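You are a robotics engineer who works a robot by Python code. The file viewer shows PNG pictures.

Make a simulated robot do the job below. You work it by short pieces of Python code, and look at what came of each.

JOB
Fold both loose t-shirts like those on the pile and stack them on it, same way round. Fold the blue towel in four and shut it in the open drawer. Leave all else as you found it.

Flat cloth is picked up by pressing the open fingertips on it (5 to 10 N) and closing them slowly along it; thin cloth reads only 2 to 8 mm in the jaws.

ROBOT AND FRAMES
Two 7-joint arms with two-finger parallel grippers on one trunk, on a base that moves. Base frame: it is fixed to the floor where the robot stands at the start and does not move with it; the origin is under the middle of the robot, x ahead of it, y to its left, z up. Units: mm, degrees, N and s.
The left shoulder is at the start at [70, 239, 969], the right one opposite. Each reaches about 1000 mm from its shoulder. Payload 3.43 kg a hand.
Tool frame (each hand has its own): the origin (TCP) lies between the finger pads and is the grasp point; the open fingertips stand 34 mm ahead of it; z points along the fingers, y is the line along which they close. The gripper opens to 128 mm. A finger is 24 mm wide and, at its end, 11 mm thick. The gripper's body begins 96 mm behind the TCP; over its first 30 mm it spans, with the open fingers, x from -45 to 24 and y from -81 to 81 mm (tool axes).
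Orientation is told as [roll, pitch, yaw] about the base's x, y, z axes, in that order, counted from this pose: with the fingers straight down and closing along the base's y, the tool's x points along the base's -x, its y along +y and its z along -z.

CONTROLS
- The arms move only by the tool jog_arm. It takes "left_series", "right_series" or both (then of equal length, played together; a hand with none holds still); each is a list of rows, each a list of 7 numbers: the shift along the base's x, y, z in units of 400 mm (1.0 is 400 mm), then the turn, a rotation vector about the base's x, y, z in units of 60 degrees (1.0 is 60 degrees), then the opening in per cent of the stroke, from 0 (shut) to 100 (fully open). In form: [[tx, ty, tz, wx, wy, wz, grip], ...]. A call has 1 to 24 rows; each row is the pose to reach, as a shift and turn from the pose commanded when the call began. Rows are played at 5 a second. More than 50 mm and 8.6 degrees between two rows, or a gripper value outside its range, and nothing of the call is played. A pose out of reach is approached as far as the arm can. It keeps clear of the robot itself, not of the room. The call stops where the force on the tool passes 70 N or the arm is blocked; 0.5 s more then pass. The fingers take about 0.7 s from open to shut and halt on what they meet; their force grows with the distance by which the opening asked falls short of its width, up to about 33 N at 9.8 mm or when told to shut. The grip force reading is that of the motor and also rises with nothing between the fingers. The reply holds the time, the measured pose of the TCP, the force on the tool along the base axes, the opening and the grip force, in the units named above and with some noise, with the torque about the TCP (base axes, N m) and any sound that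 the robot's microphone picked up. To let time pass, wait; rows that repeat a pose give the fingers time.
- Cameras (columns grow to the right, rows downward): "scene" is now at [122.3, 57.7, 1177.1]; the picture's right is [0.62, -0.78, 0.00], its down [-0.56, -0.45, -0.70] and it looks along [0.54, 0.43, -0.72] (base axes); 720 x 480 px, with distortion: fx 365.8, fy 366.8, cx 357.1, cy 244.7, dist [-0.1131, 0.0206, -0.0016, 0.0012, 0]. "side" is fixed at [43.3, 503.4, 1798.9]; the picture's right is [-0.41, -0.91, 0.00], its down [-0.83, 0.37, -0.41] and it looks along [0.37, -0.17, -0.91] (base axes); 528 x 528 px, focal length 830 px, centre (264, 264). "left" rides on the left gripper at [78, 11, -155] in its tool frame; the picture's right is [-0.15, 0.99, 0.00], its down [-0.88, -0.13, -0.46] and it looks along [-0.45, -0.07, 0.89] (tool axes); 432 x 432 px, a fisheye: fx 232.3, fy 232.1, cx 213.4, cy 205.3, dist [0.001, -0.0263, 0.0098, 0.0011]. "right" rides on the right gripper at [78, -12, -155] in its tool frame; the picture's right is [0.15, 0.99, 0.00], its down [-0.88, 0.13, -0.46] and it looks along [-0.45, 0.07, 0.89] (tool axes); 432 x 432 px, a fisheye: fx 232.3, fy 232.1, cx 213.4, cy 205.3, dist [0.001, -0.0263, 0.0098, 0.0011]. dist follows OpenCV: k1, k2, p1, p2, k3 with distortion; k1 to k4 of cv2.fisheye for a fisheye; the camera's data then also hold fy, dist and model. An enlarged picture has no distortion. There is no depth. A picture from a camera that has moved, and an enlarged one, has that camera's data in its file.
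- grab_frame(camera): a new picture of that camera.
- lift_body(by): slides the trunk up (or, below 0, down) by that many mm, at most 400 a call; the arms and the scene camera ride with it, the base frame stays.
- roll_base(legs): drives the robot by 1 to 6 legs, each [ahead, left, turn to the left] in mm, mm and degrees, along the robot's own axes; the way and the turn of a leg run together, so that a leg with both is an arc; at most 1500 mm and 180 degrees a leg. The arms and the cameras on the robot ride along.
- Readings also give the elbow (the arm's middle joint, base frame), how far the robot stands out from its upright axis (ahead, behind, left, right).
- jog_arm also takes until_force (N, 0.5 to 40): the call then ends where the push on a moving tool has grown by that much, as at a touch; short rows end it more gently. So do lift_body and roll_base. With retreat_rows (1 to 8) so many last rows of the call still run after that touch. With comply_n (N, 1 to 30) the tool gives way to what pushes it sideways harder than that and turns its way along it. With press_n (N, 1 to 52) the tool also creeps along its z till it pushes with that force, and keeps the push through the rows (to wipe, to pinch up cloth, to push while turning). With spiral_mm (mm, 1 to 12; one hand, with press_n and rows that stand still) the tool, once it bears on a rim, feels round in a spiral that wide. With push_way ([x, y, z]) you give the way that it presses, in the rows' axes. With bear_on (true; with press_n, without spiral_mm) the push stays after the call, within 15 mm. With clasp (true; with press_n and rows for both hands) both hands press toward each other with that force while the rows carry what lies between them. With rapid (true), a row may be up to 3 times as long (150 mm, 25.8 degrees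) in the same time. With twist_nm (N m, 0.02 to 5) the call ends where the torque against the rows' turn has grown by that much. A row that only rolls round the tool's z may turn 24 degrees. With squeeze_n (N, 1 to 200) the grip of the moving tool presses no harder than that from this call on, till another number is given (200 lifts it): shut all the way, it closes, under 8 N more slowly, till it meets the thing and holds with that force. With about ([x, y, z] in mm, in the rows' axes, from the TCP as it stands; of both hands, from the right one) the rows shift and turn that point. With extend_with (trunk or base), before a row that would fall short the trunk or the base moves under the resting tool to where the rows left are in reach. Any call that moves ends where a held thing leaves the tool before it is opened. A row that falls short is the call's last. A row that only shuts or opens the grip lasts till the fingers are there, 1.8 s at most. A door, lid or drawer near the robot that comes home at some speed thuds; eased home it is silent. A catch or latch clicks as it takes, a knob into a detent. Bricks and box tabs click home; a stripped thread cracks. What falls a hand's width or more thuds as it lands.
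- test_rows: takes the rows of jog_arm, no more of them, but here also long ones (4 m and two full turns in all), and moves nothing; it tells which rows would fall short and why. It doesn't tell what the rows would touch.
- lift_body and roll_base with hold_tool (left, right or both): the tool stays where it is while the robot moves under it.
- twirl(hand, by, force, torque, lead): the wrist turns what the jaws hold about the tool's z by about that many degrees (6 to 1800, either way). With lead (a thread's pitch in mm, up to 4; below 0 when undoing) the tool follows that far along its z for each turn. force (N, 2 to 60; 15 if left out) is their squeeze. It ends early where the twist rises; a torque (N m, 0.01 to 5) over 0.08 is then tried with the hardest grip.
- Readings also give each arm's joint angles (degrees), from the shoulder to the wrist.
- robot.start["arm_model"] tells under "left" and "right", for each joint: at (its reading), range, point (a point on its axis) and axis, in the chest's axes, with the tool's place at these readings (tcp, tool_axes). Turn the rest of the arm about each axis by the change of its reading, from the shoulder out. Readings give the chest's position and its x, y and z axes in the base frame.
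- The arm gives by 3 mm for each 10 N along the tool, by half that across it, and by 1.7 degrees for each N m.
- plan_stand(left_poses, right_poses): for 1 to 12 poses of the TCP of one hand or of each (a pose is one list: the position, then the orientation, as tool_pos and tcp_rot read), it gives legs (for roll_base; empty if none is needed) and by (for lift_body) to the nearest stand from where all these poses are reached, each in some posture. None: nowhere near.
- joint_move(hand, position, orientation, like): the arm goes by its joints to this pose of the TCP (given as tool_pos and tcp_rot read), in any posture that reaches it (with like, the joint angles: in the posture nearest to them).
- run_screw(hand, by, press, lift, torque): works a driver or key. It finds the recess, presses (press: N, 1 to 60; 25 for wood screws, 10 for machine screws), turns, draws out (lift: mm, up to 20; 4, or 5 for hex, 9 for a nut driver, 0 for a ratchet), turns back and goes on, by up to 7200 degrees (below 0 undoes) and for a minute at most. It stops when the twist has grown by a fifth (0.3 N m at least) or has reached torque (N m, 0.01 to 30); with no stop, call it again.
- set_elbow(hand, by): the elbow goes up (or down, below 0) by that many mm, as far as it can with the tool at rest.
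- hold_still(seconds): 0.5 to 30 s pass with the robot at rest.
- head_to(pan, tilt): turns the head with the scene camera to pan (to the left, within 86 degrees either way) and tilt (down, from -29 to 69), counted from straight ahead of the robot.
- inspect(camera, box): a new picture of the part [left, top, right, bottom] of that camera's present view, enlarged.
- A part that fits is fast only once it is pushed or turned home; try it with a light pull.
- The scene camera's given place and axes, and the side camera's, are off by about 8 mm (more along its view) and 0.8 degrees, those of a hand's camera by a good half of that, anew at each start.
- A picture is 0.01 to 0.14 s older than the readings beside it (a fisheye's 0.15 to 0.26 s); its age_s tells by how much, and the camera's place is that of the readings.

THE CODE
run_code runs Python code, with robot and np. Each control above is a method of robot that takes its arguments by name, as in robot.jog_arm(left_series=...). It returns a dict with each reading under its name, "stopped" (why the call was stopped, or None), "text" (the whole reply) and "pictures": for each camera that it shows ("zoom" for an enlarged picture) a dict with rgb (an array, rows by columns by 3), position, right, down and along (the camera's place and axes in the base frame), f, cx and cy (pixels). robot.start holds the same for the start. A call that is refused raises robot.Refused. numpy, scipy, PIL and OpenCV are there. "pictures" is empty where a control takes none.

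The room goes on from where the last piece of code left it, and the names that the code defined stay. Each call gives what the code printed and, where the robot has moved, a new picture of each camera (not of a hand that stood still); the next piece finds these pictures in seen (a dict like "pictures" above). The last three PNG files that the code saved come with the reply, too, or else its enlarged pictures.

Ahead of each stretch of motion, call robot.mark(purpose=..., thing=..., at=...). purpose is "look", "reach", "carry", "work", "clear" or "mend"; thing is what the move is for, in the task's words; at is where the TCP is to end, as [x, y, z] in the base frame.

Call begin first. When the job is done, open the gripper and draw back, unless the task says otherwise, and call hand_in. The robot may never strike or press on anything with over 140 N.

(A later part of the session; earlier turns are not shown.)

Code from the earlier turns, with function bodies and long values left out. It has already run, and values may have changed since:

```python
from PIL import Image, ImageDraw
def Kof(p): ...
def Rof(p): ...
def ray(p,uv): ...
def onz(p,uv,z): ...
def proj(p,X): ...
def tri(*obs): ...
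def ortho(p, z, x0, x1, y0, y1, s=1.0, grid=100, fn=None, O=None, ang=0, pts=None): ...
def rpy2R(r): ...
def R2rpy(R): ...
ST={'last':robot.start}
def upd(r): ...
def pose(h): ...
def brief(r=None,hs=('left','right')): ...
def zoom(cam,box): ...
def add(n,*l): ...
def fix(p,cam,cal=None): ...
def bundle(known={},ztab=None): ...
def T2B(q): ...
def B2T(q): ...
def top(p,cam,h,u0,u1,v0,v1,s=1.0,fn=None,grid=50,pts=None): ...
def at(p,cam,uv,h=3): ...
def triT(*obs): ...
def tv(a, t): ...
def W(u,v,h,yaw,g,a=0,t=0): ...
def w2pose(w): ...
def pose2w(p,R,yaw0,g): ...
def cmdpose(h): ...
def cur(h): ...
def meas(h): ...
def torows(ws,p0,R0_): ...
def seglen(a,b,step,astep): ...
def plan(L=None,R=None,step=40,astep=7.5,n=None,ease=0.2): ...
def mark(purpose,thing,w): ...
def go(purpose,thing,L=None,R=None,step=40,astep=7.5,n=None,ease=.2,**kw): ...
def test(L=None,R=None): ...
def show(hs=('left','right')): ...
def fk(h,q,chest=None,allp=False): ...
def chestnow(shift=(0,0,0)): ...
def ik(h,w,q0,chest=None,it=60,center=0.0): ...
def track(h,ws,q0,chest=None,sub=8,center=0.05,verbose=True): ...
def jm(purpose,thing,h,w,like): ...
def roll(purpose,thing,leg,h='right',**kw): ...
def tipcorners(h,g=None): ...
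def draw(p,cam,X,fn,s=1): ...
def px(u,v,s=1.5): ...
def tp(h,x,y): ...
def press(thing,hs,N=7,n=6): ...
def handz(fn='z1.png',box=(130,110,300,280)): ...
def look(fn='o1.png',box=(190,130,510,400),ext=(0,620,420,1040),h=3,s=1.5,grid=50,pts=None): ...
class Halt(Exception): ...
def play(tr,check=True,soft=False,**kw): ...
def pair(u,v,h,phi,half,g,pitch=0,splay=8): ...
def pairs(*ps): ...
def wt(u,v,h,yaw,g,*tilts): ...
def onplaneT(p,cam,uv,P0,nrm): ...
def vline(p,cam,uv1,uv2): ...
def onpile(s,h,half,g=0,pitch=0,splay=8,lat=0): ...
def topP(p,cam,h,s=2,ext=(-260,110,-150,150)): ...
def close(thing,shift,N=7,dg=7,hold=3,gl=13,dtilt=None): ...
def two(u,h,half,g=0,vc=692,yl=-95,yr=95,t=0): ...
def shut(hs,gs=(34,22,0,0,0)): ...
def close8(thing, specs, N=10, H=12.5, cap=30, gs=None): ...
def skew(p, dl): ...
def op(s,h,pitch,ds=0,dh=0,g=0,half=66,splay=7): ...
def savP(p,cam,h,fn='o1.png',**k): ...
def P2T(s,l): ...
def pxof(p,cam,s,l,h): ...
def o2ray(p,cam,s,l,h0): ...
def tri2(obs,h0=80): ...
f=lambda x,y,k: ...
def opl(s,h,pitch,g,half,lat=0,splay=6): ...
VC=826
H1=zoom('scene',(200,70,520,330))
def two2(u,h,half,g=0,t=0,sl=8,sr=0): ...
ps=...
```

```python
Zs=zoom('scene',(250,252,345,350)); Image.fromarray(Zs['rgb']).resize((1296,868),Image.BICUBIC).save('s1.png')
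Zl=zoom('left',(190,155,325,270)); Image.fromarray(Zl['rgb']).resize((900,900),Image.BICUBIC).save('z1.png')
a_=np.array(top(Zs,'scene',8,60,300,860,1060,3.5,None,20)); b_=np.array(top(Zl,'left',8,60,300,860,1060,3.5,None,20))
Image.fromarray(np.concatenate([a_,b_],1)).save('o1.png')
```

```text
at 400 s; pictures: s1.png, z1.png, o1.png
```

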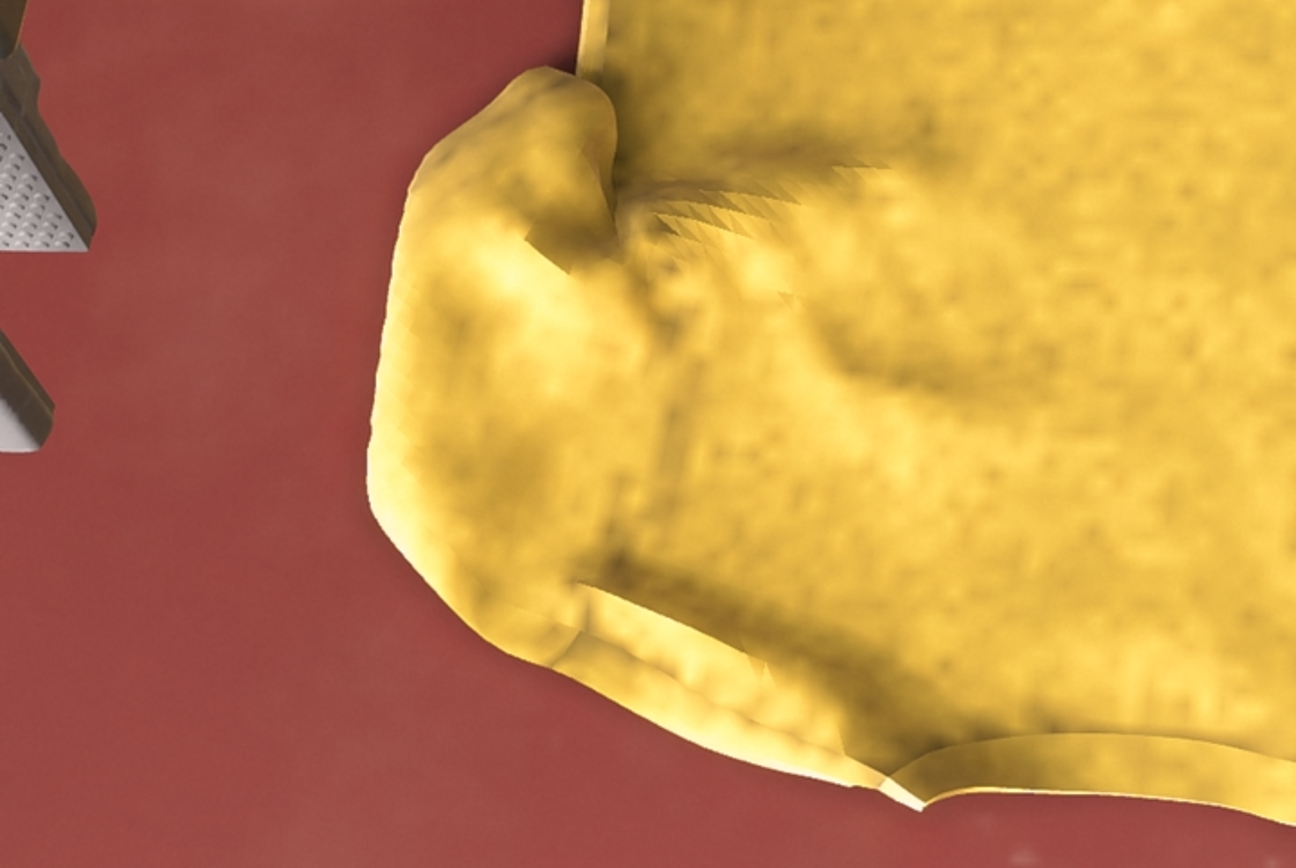

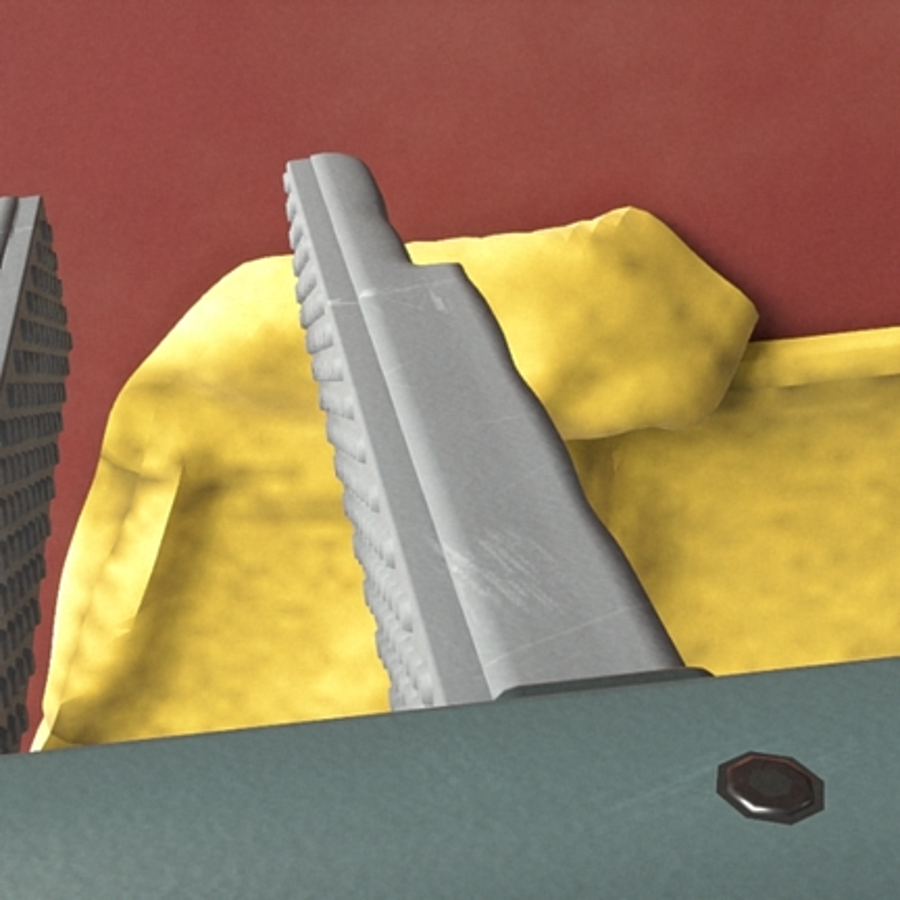

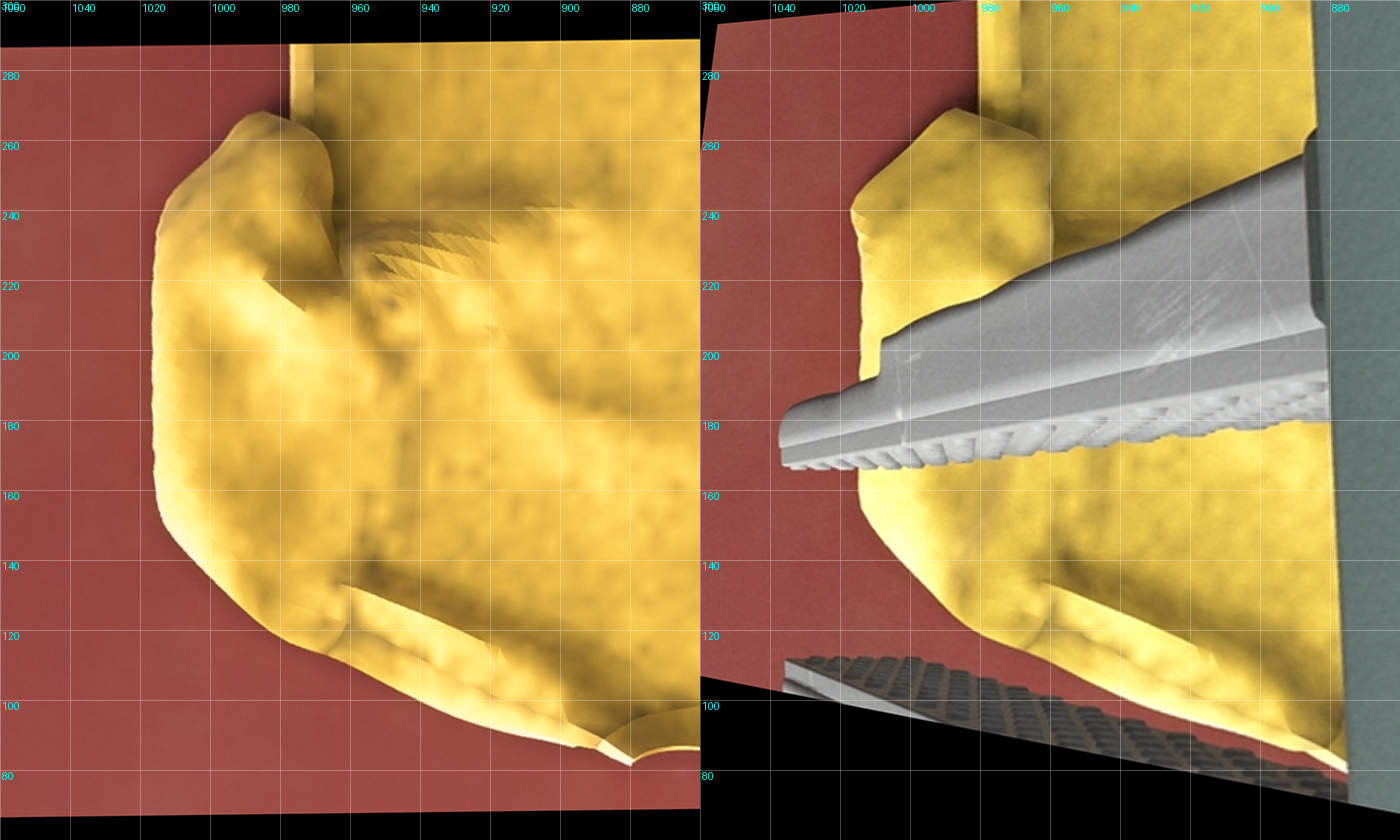

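```python
import linecache
ks=sorted([k for k in linecache.cache if k.startswith('code')],key=lambda k:int(k[4:]))
print(ks[-1],len(ks))
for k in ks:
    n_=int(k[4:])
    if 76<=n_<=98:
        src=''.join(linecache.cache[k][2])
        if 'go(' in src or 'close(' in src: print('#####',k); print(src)
```

```text
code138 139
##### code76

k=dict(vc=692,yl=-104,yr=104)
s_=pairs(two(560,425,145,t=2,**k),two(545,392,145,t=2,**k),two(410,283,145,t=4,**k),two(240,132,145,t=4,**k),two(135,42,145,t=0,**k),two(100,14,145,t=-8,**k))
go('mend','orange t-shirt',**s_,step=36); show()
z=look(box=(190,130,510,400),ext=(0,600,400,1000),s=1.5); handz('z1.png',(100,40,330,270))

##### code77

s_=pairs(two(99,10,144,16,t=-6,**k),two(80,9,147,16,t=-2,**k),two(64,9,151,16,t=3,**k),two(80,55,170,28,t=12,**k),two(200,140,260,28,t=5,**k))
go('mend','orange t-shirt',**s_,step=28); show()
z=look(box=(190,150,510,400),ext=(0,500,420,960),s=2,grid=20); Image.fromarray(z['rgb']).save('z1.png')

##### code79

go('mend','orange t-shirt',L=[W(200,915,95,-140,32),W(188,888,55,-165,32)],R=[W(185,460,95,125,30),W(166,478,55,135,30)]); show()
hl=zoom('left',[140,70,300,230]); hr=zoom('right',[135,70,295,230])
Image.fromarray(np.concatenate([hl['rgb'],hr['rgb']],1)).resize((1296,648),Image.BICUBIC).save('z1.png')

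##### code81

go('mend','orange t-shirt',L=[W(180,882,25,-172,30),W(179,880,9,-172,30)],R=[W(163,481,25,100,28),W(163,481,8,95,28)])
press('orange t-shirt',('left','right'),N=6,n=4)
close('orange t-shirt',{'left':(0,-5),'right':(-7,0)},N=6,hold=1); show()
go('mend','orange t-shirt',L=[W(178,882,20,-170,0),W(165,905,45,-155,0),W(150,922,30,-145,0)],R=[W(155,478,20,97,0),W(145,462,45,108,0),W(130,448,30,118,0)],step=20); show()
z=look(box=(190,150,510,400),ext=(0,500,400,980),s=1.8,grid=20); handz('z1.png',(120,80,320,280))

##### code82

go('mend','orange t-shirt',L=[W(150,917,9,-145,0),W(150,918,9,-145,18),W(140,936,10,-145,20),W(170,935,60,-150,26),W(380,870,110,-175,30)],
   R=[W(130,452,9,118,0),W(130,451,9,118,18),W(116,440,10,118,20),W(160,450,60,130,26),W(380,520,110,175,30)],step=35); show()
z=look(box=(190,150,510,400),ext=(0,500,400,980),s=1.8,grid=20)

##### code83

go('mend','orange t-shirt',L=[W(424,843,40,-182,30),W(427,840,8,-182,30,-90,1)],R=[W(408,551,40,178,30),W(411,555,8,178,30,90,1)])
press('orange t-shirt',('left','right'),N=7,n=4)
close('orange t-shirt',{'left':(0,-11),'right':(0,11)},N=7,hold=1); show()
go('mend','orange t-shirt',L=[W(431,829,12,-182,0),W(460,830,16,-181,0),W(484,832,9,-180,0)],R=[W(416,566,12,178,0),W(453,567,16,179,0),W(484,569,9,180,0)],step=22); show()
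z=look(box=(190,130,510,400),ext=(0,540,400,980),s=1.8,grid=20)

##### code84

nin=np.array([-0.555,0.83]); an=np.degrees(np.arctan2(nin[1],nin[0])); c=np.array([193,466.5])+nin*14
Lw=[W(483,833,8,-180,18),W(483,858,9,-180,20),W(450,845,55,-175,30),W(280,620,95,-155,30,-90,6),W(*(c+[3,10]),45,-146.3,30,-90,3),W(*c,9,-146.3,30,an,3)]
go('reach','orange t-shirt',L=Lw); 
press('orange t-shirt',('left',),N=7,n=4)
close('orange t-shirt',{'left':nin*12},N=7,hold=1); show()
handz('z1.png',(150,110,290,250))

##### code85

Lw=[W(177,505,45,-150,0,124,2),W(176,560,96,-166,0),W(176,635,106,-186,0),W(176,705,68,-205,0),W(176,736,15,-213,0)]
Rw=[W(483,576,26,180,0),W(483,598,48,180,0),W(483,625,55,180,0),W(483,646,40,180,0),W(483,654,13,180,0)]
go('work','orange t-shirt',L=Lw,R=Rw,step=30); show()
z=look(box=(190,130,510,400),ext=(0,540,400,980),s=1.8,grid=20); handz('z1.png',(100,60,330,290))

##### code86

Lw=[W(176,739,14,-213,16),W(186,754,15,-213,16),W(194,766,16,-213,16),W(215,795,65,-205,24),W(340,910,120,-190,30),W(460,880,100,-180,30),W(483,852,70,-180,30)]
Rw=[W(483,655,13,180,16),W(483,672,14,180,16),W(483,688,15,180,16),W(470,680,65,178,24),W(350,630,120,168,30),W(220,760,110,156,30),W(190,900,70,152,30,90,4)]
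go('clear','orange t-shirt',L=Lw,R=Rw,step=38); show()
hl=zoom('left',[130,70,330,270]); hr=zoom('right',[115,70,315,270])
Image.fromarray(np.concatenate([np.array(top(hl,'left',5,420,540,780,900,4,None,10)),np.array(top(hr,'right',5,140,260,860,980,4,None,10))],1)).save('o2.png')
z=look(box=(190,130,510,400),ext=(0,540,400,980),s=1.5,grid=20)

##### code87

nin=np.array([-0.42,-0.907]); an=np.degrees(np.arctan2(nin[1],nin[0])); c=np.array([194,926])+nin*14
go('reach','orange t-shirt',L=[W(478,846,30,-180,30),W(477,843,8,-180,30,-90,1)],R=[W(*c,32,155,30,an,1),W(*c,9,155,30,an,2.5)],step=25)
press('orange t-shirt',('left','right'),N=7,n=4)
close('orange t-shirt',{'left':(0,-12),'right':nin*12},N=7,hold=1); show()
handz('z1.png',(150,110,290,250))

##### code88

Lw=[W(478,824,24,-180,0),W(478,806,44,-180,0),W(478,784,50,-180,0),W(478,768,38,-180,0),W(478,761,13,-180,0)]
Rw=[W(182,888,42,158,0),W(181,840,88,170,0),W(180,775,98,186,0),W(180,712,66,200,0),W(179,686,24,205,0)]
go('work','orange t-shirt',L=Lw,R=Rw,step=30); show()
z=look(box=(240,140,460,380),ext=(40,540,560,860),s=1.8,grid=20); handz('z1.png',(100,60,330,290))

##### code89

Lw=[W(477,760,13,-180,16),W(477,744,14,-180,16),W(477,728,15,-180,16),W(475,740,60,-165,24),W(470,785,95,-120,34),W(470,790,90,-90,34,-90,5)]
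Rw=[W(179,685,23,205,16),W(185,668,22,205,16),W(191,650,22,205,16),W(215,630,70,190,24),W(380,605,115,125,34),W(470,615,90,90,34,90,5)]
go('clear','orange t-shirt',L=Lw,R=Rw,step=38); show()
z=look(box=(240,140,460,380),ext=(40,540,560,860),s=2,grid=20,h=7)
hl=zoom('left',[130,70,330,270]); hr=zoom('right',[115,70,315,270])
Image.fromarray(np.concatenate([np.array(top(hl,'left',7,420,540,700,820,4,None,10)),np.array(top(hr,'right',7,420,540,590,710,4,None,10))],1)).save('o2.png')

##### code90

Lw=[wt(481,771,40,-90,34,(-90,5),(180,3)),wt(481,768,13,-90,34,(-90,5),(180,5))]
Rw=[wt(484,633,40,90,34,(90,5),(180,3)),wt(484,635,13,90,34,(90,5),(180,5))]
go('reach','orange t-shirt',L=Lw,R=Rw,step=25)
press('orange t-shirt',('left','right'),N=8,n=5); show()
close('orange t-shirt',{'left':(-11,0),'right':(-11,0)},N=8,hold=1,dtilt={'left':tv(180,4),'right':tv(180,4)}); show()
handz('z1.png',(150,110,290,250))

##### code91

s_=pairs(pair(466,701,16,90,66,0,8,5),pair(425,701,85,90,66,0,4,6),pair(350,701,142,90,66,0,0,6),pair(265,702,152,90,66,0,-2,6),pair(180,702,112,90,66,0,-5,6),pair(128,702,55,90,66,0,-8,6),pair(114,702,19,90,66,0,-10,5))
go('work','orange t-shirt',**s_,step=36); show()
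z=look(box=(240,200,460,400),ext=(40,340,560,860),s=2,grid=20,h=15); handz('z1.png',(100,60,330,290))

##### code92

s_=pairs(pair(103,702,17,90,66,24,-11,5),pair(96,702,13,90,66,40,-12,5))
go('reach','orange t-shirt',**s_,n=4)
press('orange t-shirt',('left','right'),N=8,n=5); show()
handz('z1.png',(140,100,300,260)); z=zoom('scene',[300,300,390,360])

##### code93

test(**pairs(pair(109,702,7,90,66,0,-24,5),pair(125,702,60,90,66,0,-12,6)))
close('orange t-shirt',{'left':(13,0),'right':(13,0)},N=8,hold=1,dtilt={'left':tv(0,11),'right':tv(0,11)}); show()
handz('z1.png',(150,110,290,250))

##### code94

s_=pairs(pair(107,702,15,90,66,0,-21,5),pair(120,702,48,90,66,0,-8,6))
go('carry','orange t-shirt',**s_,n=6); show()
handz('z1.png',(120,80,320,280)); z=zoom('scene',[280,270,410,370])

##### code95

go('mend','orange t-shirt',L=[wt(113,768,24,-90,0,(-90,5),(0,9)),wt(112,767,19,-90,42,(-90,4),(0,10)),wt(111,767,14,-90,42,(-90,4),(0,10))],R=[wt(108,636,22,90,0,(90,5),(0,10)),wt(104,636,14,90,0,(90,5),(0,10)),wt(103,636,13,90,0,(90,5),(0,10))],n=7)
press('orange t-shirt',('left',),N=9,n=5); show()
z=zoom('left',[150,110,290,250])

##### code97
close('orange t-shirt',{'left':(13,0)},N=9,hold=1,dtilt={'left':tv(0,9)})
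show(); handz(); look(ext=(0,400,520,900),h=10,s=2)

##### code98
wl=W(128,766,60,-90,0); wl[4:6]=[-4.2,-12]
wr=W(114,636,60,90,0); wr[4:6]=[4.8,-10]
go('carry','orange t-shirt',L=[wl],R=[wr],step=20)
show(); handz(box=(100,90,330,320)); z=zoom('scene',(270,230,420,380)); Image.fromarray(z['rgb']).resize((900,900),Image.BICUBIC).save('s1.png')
at 400 s; pictures: none, as the robot has not moved
```

```python
Za=zoom('scene',(405,255,480,335)); Zb=zoom('scene',(385,165,445,215)); Zc=zoom('scene',(285,165,345,215))
a_=np.array(top(Za,'scene',4,130,280,560,710,4,None,10)); b_=np.array(top(Zb,'scene',4,400,550,620,745,4,None,10)); c_=np.array(top(Zc,'scene',4,400,550,880,1005,4,None,10))
Image.fromarray(np.concatenate([c_,b_,a_],1)).save('o1.png')
```

```text
at 400 s; pictures: o1.png
```

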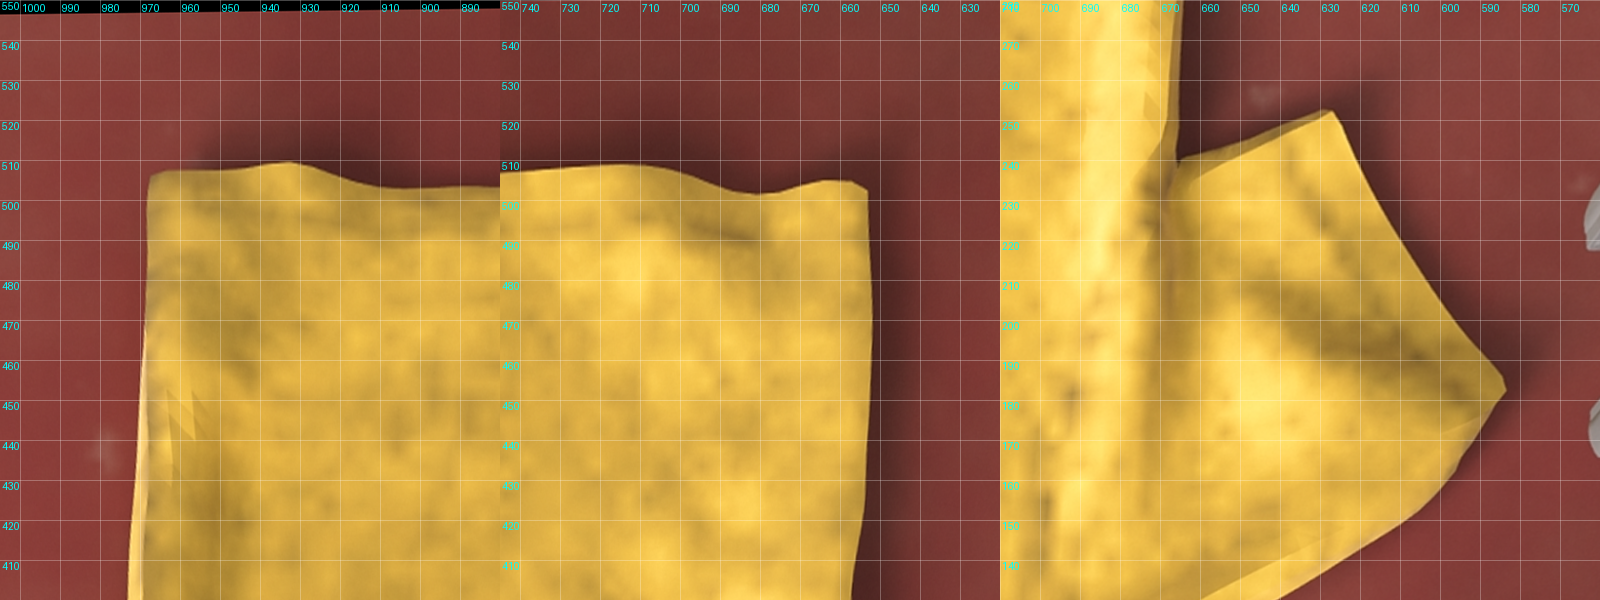

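```python
nin=np.array([-0.535,0.845]); an=np.degrees(np.arctan2(nin[1],nin[0])); c=np.array([202,596.5])+nin*12
Lw=[W(205,900,120,-115,32,180,4),W(215,720,100,-138,32,-90,5),W(*(c+[2,8]),45,-147.7,32,-90,2),W(*c,8,-147.7,32,an,2)]
Rw=[W(320,605,115,128,30),W(455,650,85,166,30),W(486,664,40,177,30),W(486,665,8,177,30,90,1)]
go('reach','yellow t-shirt',L=Lw,R=Rw,step=38)
press('yellow t-shirt',('left','right'),N=7,n=4); show()
handz('z1.png',(140,100,300,260))
```

```text
left [ 195.5  606.4    2.1 -147.5    1.8    1.1   33. ] F [ 0.3 -0.3  7.5] gf 0.1 q [  73  -18 -116   77   78  -69  -47] elb [223. 908. 407.]
right [486.4 665.1   2.3 176.9   1.2   0.1  30. ] F [-1.  -1.2  6.1] gf 0.1 q [  77   19 -112   62   92  -60 -132] elb [253. 475. 434.]
t 405.3 chest [-218.   818.4  544. ]
at 405 s; pictures: scene, right, left, side, z1.png
```

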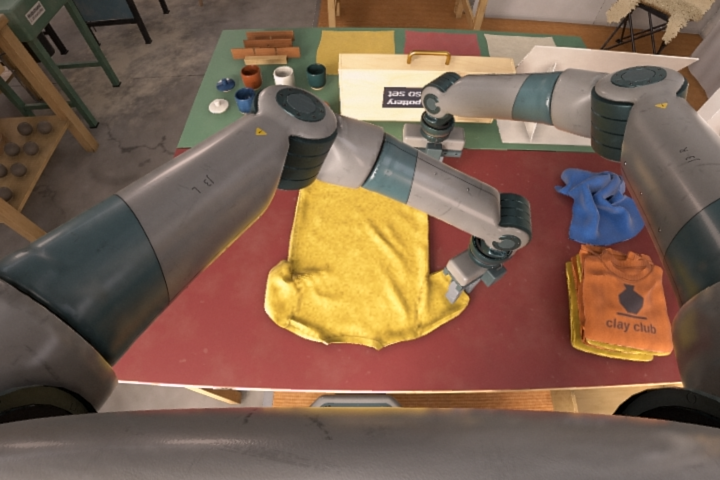

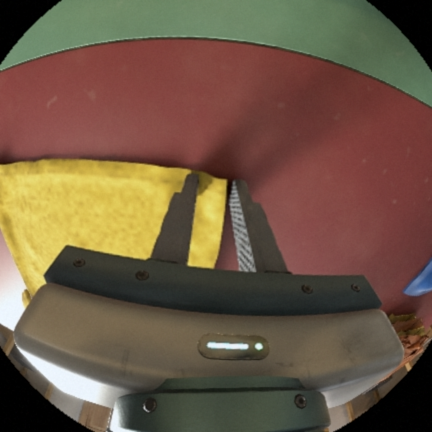

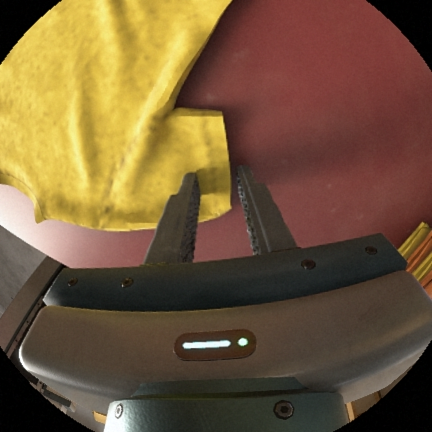

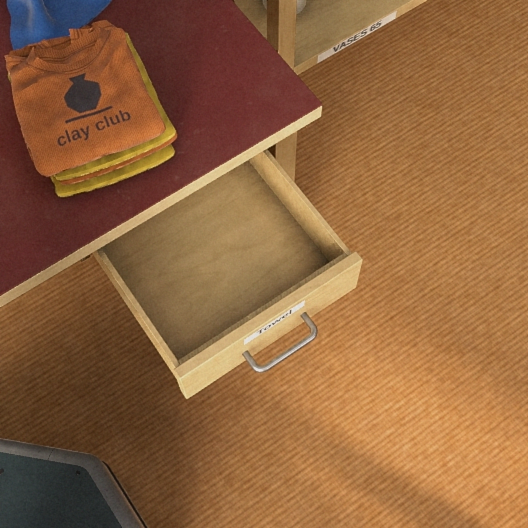

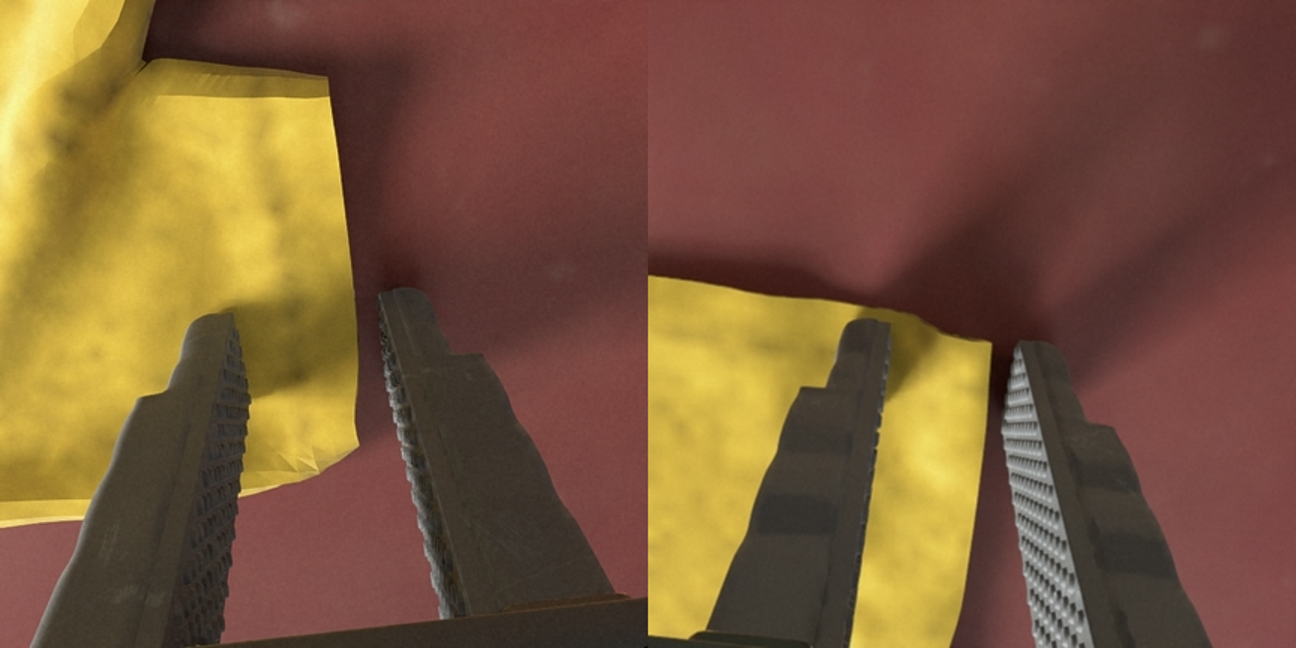

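```python
close('yellow t-shirt',{'left':nin*13,'right':(0,12)},N=7,hold=1); show()
ok=ST['last']
l0=cur('left'); r0=cur('right'); print(l0,r0)
def cl(u): return 811+(506-u)*0.046
def mirror(p,cm):  # mirror point about the line c=cm
    e2=np.array([0.046,0.999]); c_=(p[1]-cl(p[0]))*0.999; return p[:2]+e2*2*(cm-c_)
le=mirror(l0,-90); re=mirror(r0,-90); print(le,re)
def arc(p0,pe,fr,hs): return [np.r_[p0[:2]+(pe-p0[:2])*f_,h_] for f_,h_ in zip(fr,hs)]
Lw=[W(*p,y,0) for p,y in zip(arc(l0,le,(0.07,0.3,0.6,0.88,1),(44,93,102,66,15)),(-152,-168,-188,-208,-216))]
Rw=[W(*p,177,0) for p in arc(r0,re,(0.08,0.34,0.66,0.9,1),(26,47,53,39,13))]
if meas('left')[6]>1 and meas('right')[6]>1:
    go('work','yellow t-shirt',L=Lw,R=Rw,step=30); show()
z=look(box=(190,130,530,400),ext=(0,560,VC-280,VC+280),s=1.7,grid=20); handz('z1.png',(100,60,330,290))
```

```text
left [ 188.3  615.9    2.8 -147.6    1.9    1.     5. ] F [ 0.5 -1.2  6.5] gf 5.3 q [  73  -16 -116   80   77  -69  -45] elb [226. 915. 408.]
right [486.4 675.7   2.5 176.7   1.1  -0.1   2.8] F [-0.3 -2.1  7. ] gf 32.9 q [  77   18 -112   62   92  -60 -131] elb [254. 482. 433.]
t 406.7 chest [-217.9  818.3  543.7]
[ 188.3  616.     0.9 -147.6    1.9    1.     0. ] [486.4 675.7   0.4 176.7   1.1  -0.1   0. ]
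[199.3 854.6] [490.6 767.7]
left [ 199.7  856.6   14.7 -215.7   -0.1   -0.1    2.5] F [-0.6 -0.3  0.2] gf 33.5 q [  84   12 -128  114   65  -58 -105] elb [ 263. 1128.  472.]
right [490.2 769.9  12.9 177.3   0.1  -0.    2.8] F [-0.7 -0.5  1.1] gf 32.8 q [  77    8 -111   55   92  -64 -128] elb [265. 559. 430.]
t 410.0 chest [-216.6  820.3  543.6]
at 410 s; pictures: scene, right, left, side, o1.png, z1.png
```

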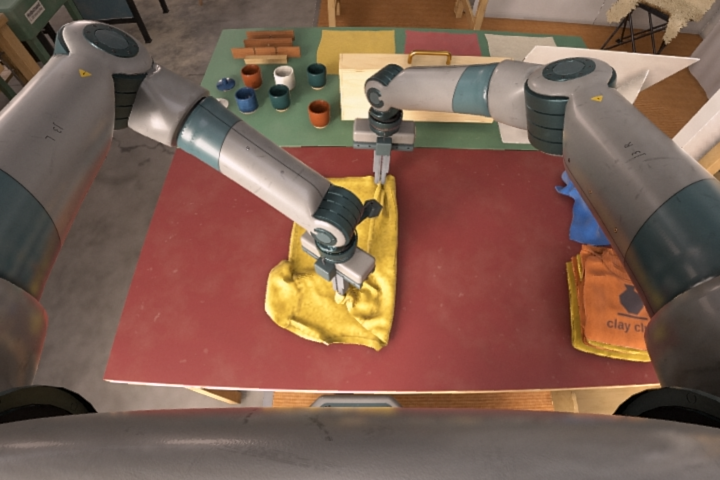

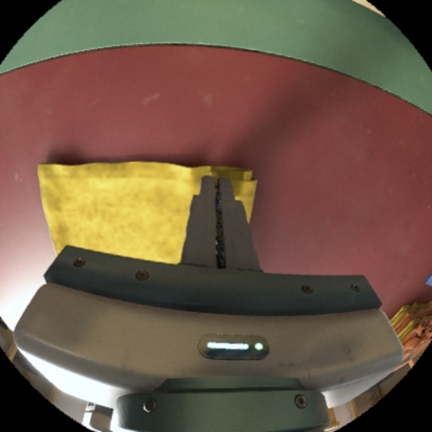

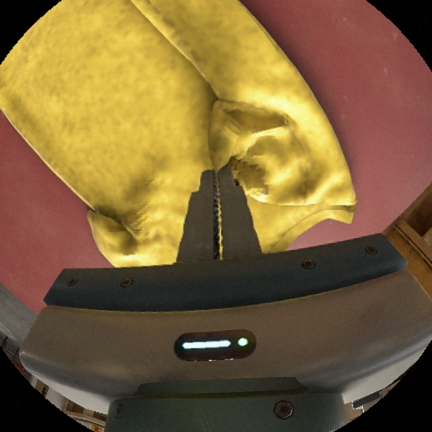

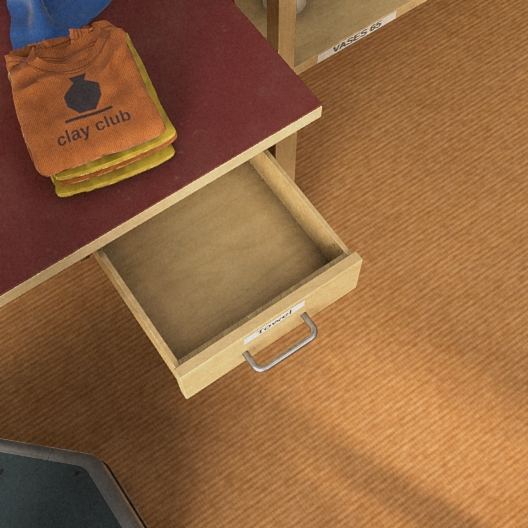

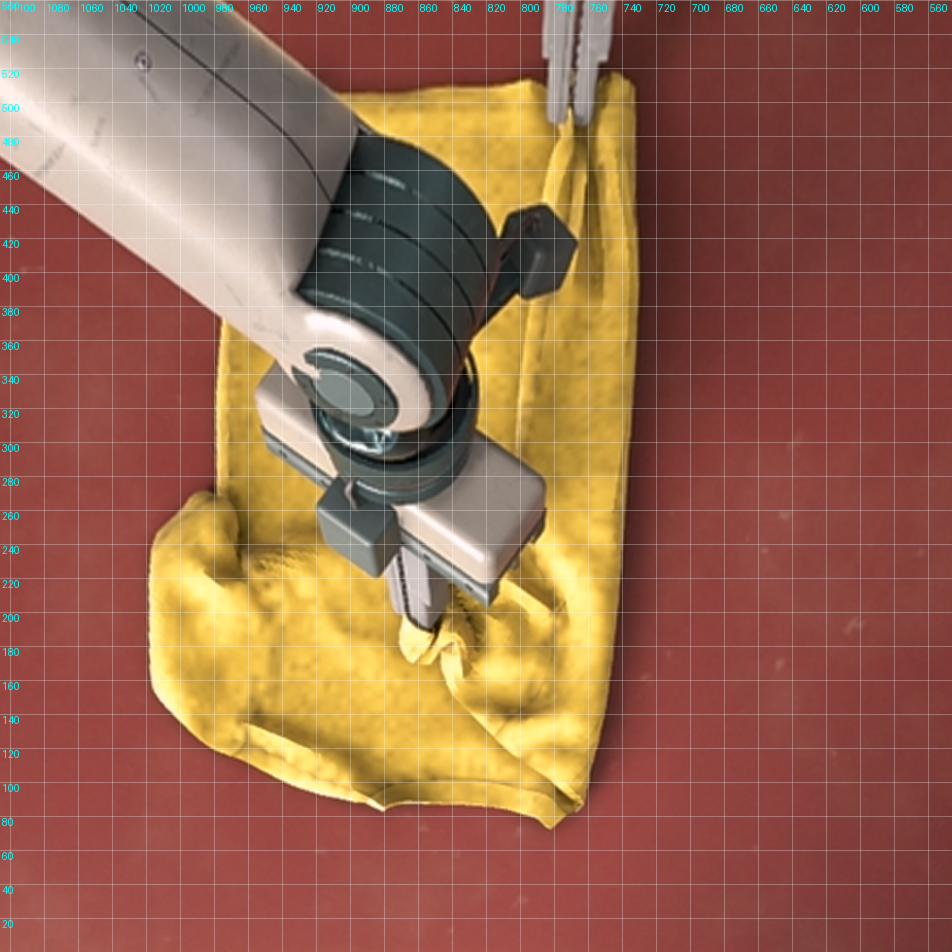

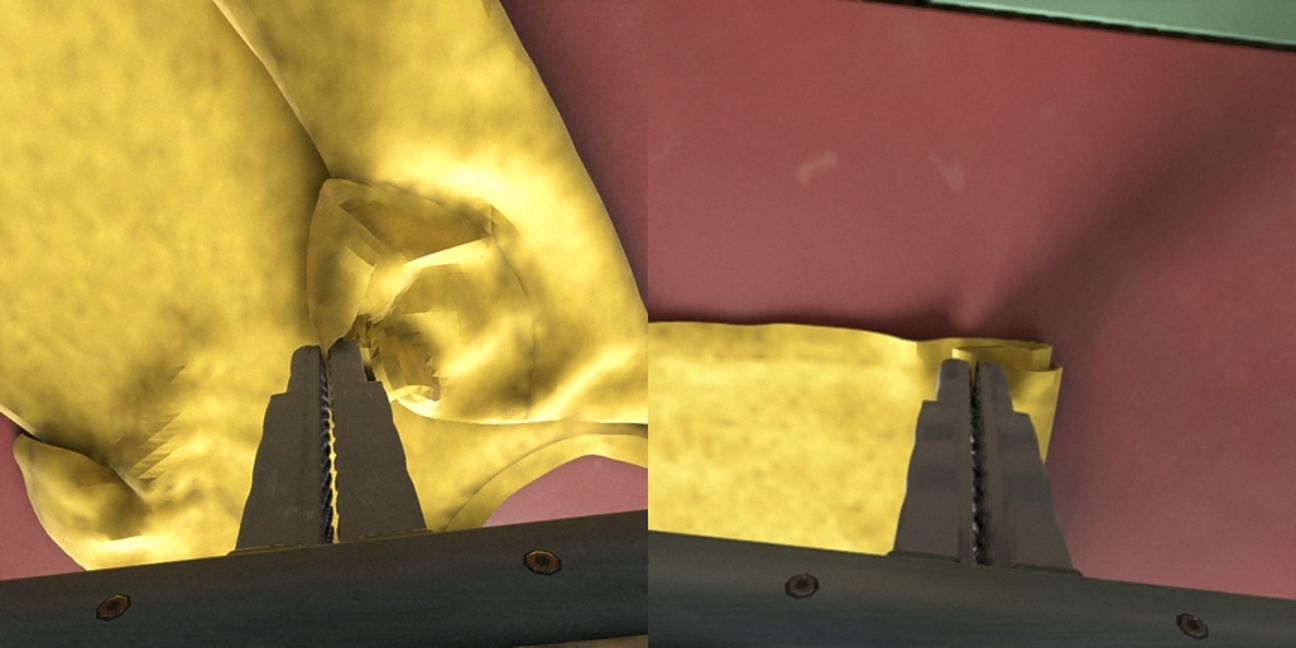

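```python
Lw=[W(197,815,62,-205,0),W(193,745,84,-190,0),W(191,700,68,-182,0),W(193,740,62,-190,0),W(196,800,48,-203,0),W(198,832,28,-211,0),W(199,845,14,-213,0)]
Rw=[W(489,755,28,177,0),W(488,728,38,177,0),W(488,708,33,177,0),W(489,722,32,177,0),W(489,742,26,177,0),W(490,751,18,177,0),W(490,755,13,177,0)]
go('mend','yellow t-shirt',L=Lw,R=Rw,step=24); show()
z=look(box=(190,130,530,400),ext=(0,560,VC-280,VC+280),s=1.7,grid=20); handz('z1.png',(100,60,330,290))
```

```text
left [ 198.8  844.7   13.3 -213.2    0.1    0.3    2.5] F [ 0.2 -0.5 -0.1] gf 33.3 q [  83   10 -127  112   66  -59 -103] elb [ 264. 1117.  468.]
right [490.3 754.1  12.6 176.7  -0.3   0.1   2.8] F [-0.5 -0.4  1.1] gf 33.3 q [  77    9 -111   56   91  -64 -127] elb [264. 547. 430.]
t 414.0 chest [-216.4  820.   544. ]
at 414 s; pictures: scene, right, left, side, o1.png, z1.png
```

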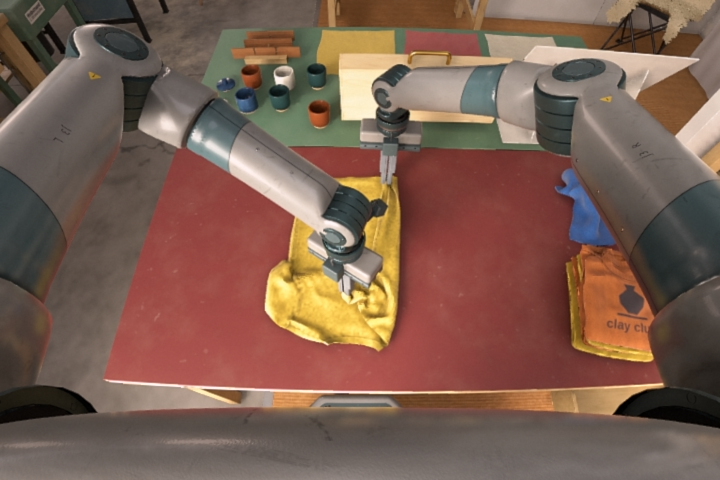

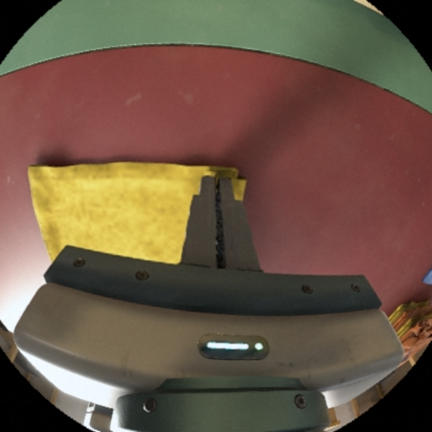

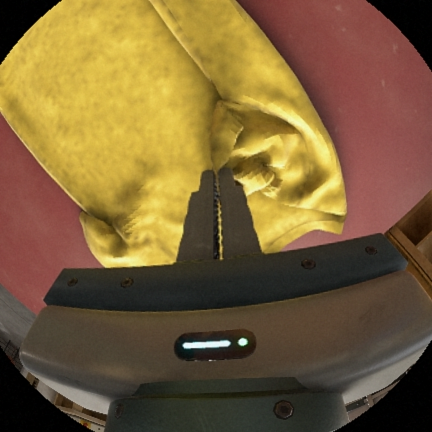

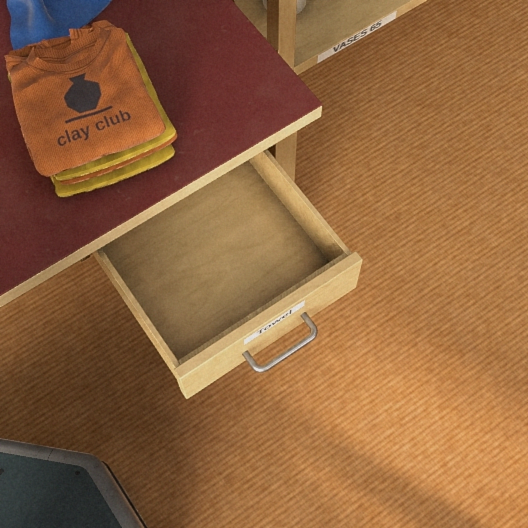

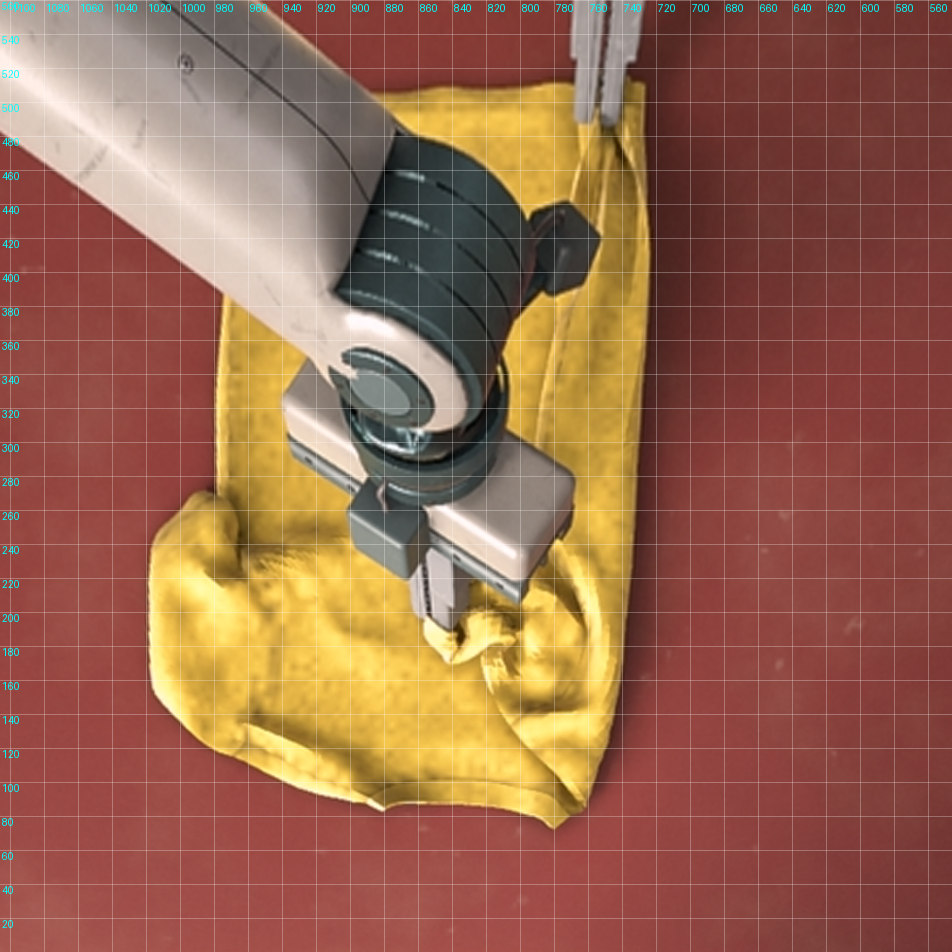

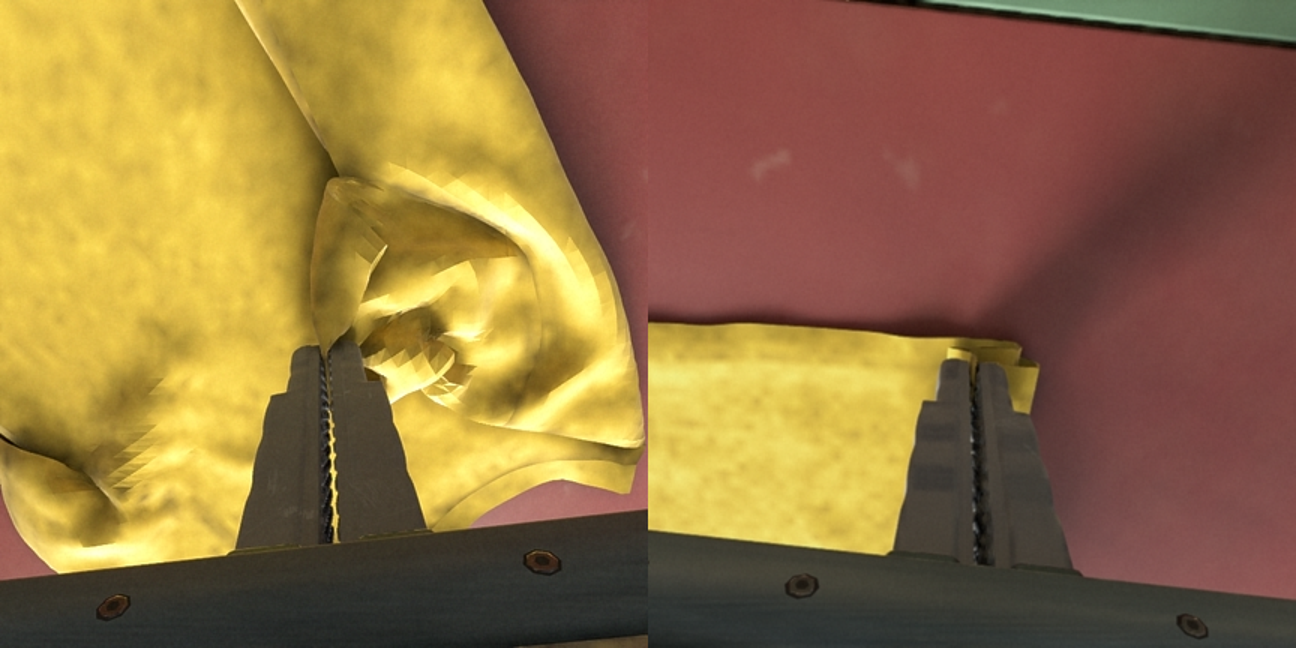

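```python
z=zoom('scene',(325,270,410,355)); Image.fromarray(z['rgb']).resize((1296,868),Image.BICUBIC).save('s1.png')
zl=zoom('left',(195,85,355,245)); top(zl,'left',10,60,300,700,900,4,'o1.png',20)
```

```text
at 414 s; pictures: s1.png, o1.png
```

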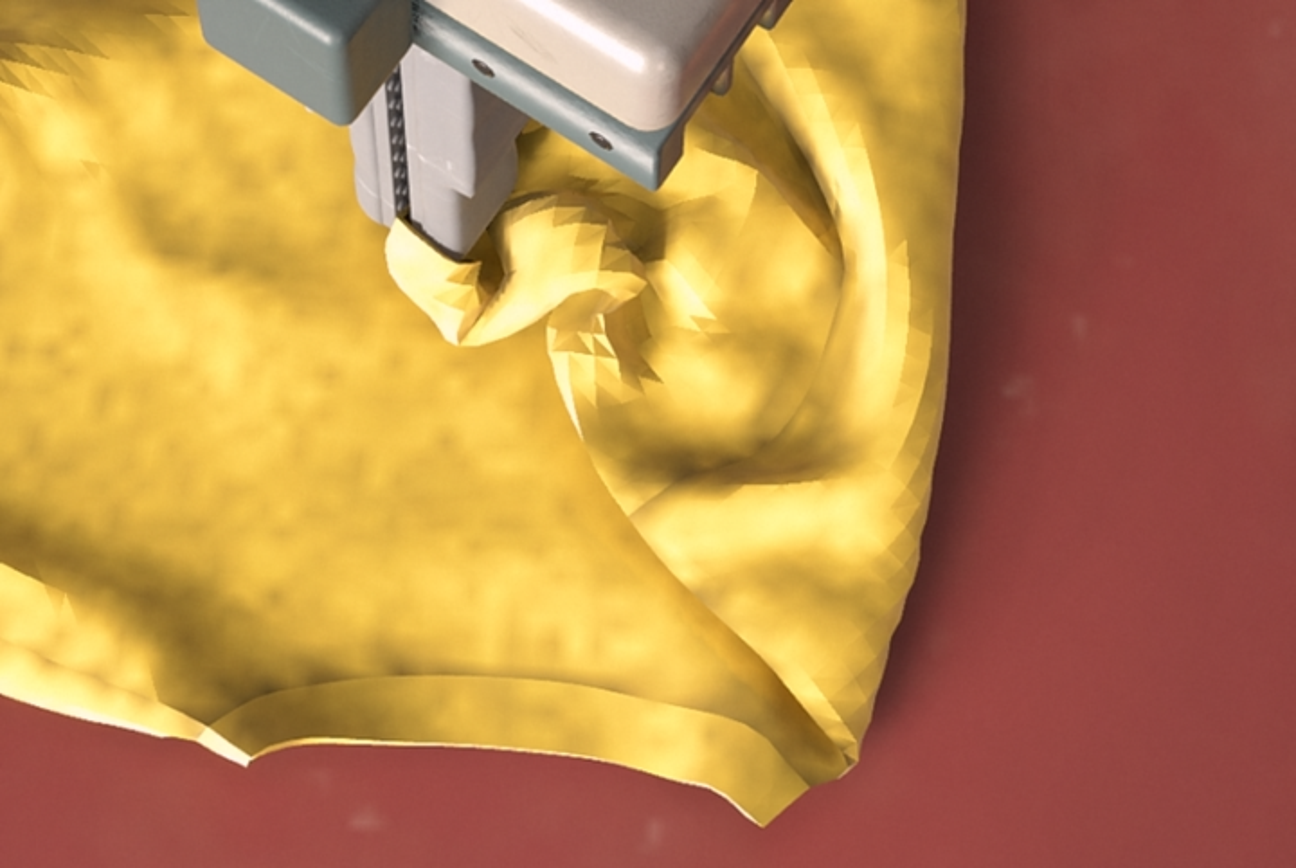

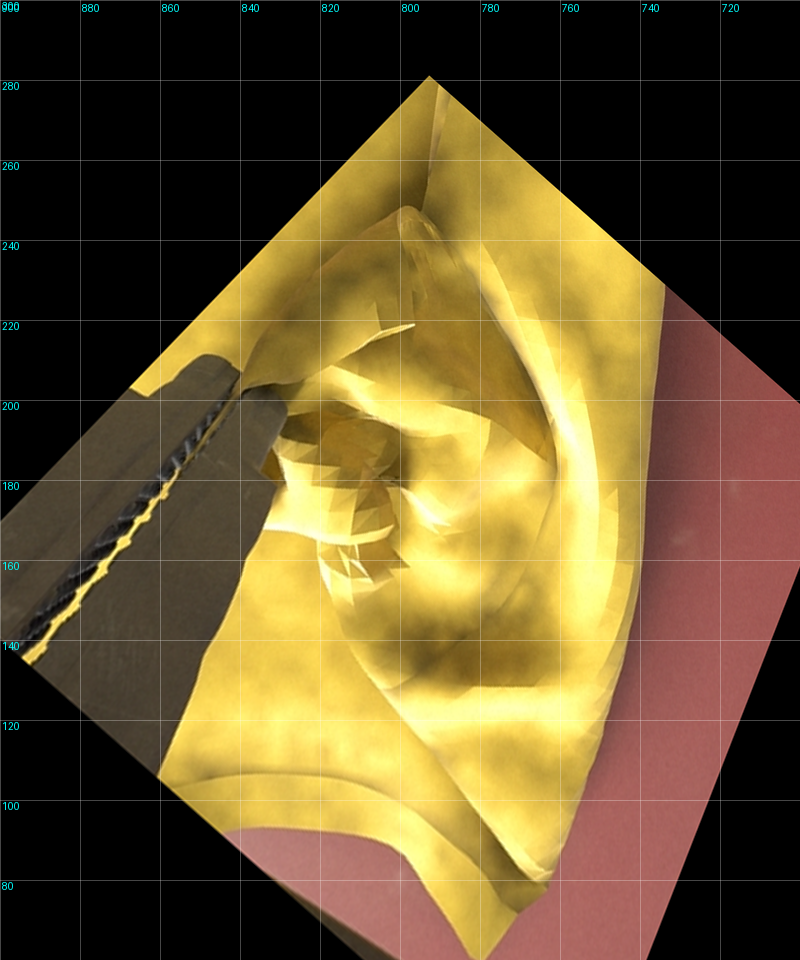

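```python
Lw=[W(219,861,14,-220,0),W(221,863,14,-220,16),W(233,877,15,-220,16),W(244,890,17,-219,16),W(262,925,65,-208,24),W(360,1030,120,-192,30),W(465,995,95,-184,30),W(487,960,55,-183,30)]
Rw=[W(490,757,13,177,0),W(490,758,13,177,16),W(491,775,14,177,16),W(492,791,15,177,16),W(478,790,65,177,24),W(360,750,120,177,30),W(225,880,110,177,34),W(175,998,65,177,36,-90,3)]
go('clear','yellow t-shirt',L=Lw,R=Rw,step=38); show()
hl=zoom('left',[130,70,330,270]); hr=zoom('right',[115,70,315,270])
Image.fromarray(np.concatenate([np.array(top(hl,'left',5,420,560,900,1020,4,None,10)),np.array(top(hr,'right',8,130,270,930,1050,4,None,10))],1)).save('o2.png')
z=look(box=(190,130,530,400),ext=(0,560,VC-280,VC+280),s=1.7,grid=20)
```

```text
left [ 487.   959.4   54.6 -183.3   -0.3    0.4   30.5] F [-0.3  0.7 -0.4] gf 0.1 q [  84   16 -118   65   98  -61 -136] elb [ 259. 1156.  484.]
right [174.4 997.7  64.5 176.8  -2.9   0.2  35.8] F [-0.6 -0.4  0.3] gf 0.1 q [  80  -12 -114   94   79  -72  -66] elb [253. 707. 459.]
t 419.4 chest [-216.6  821.5  543.7]
at 419 s; pictures: scene, right, left, side, o2.png, o1.png
```

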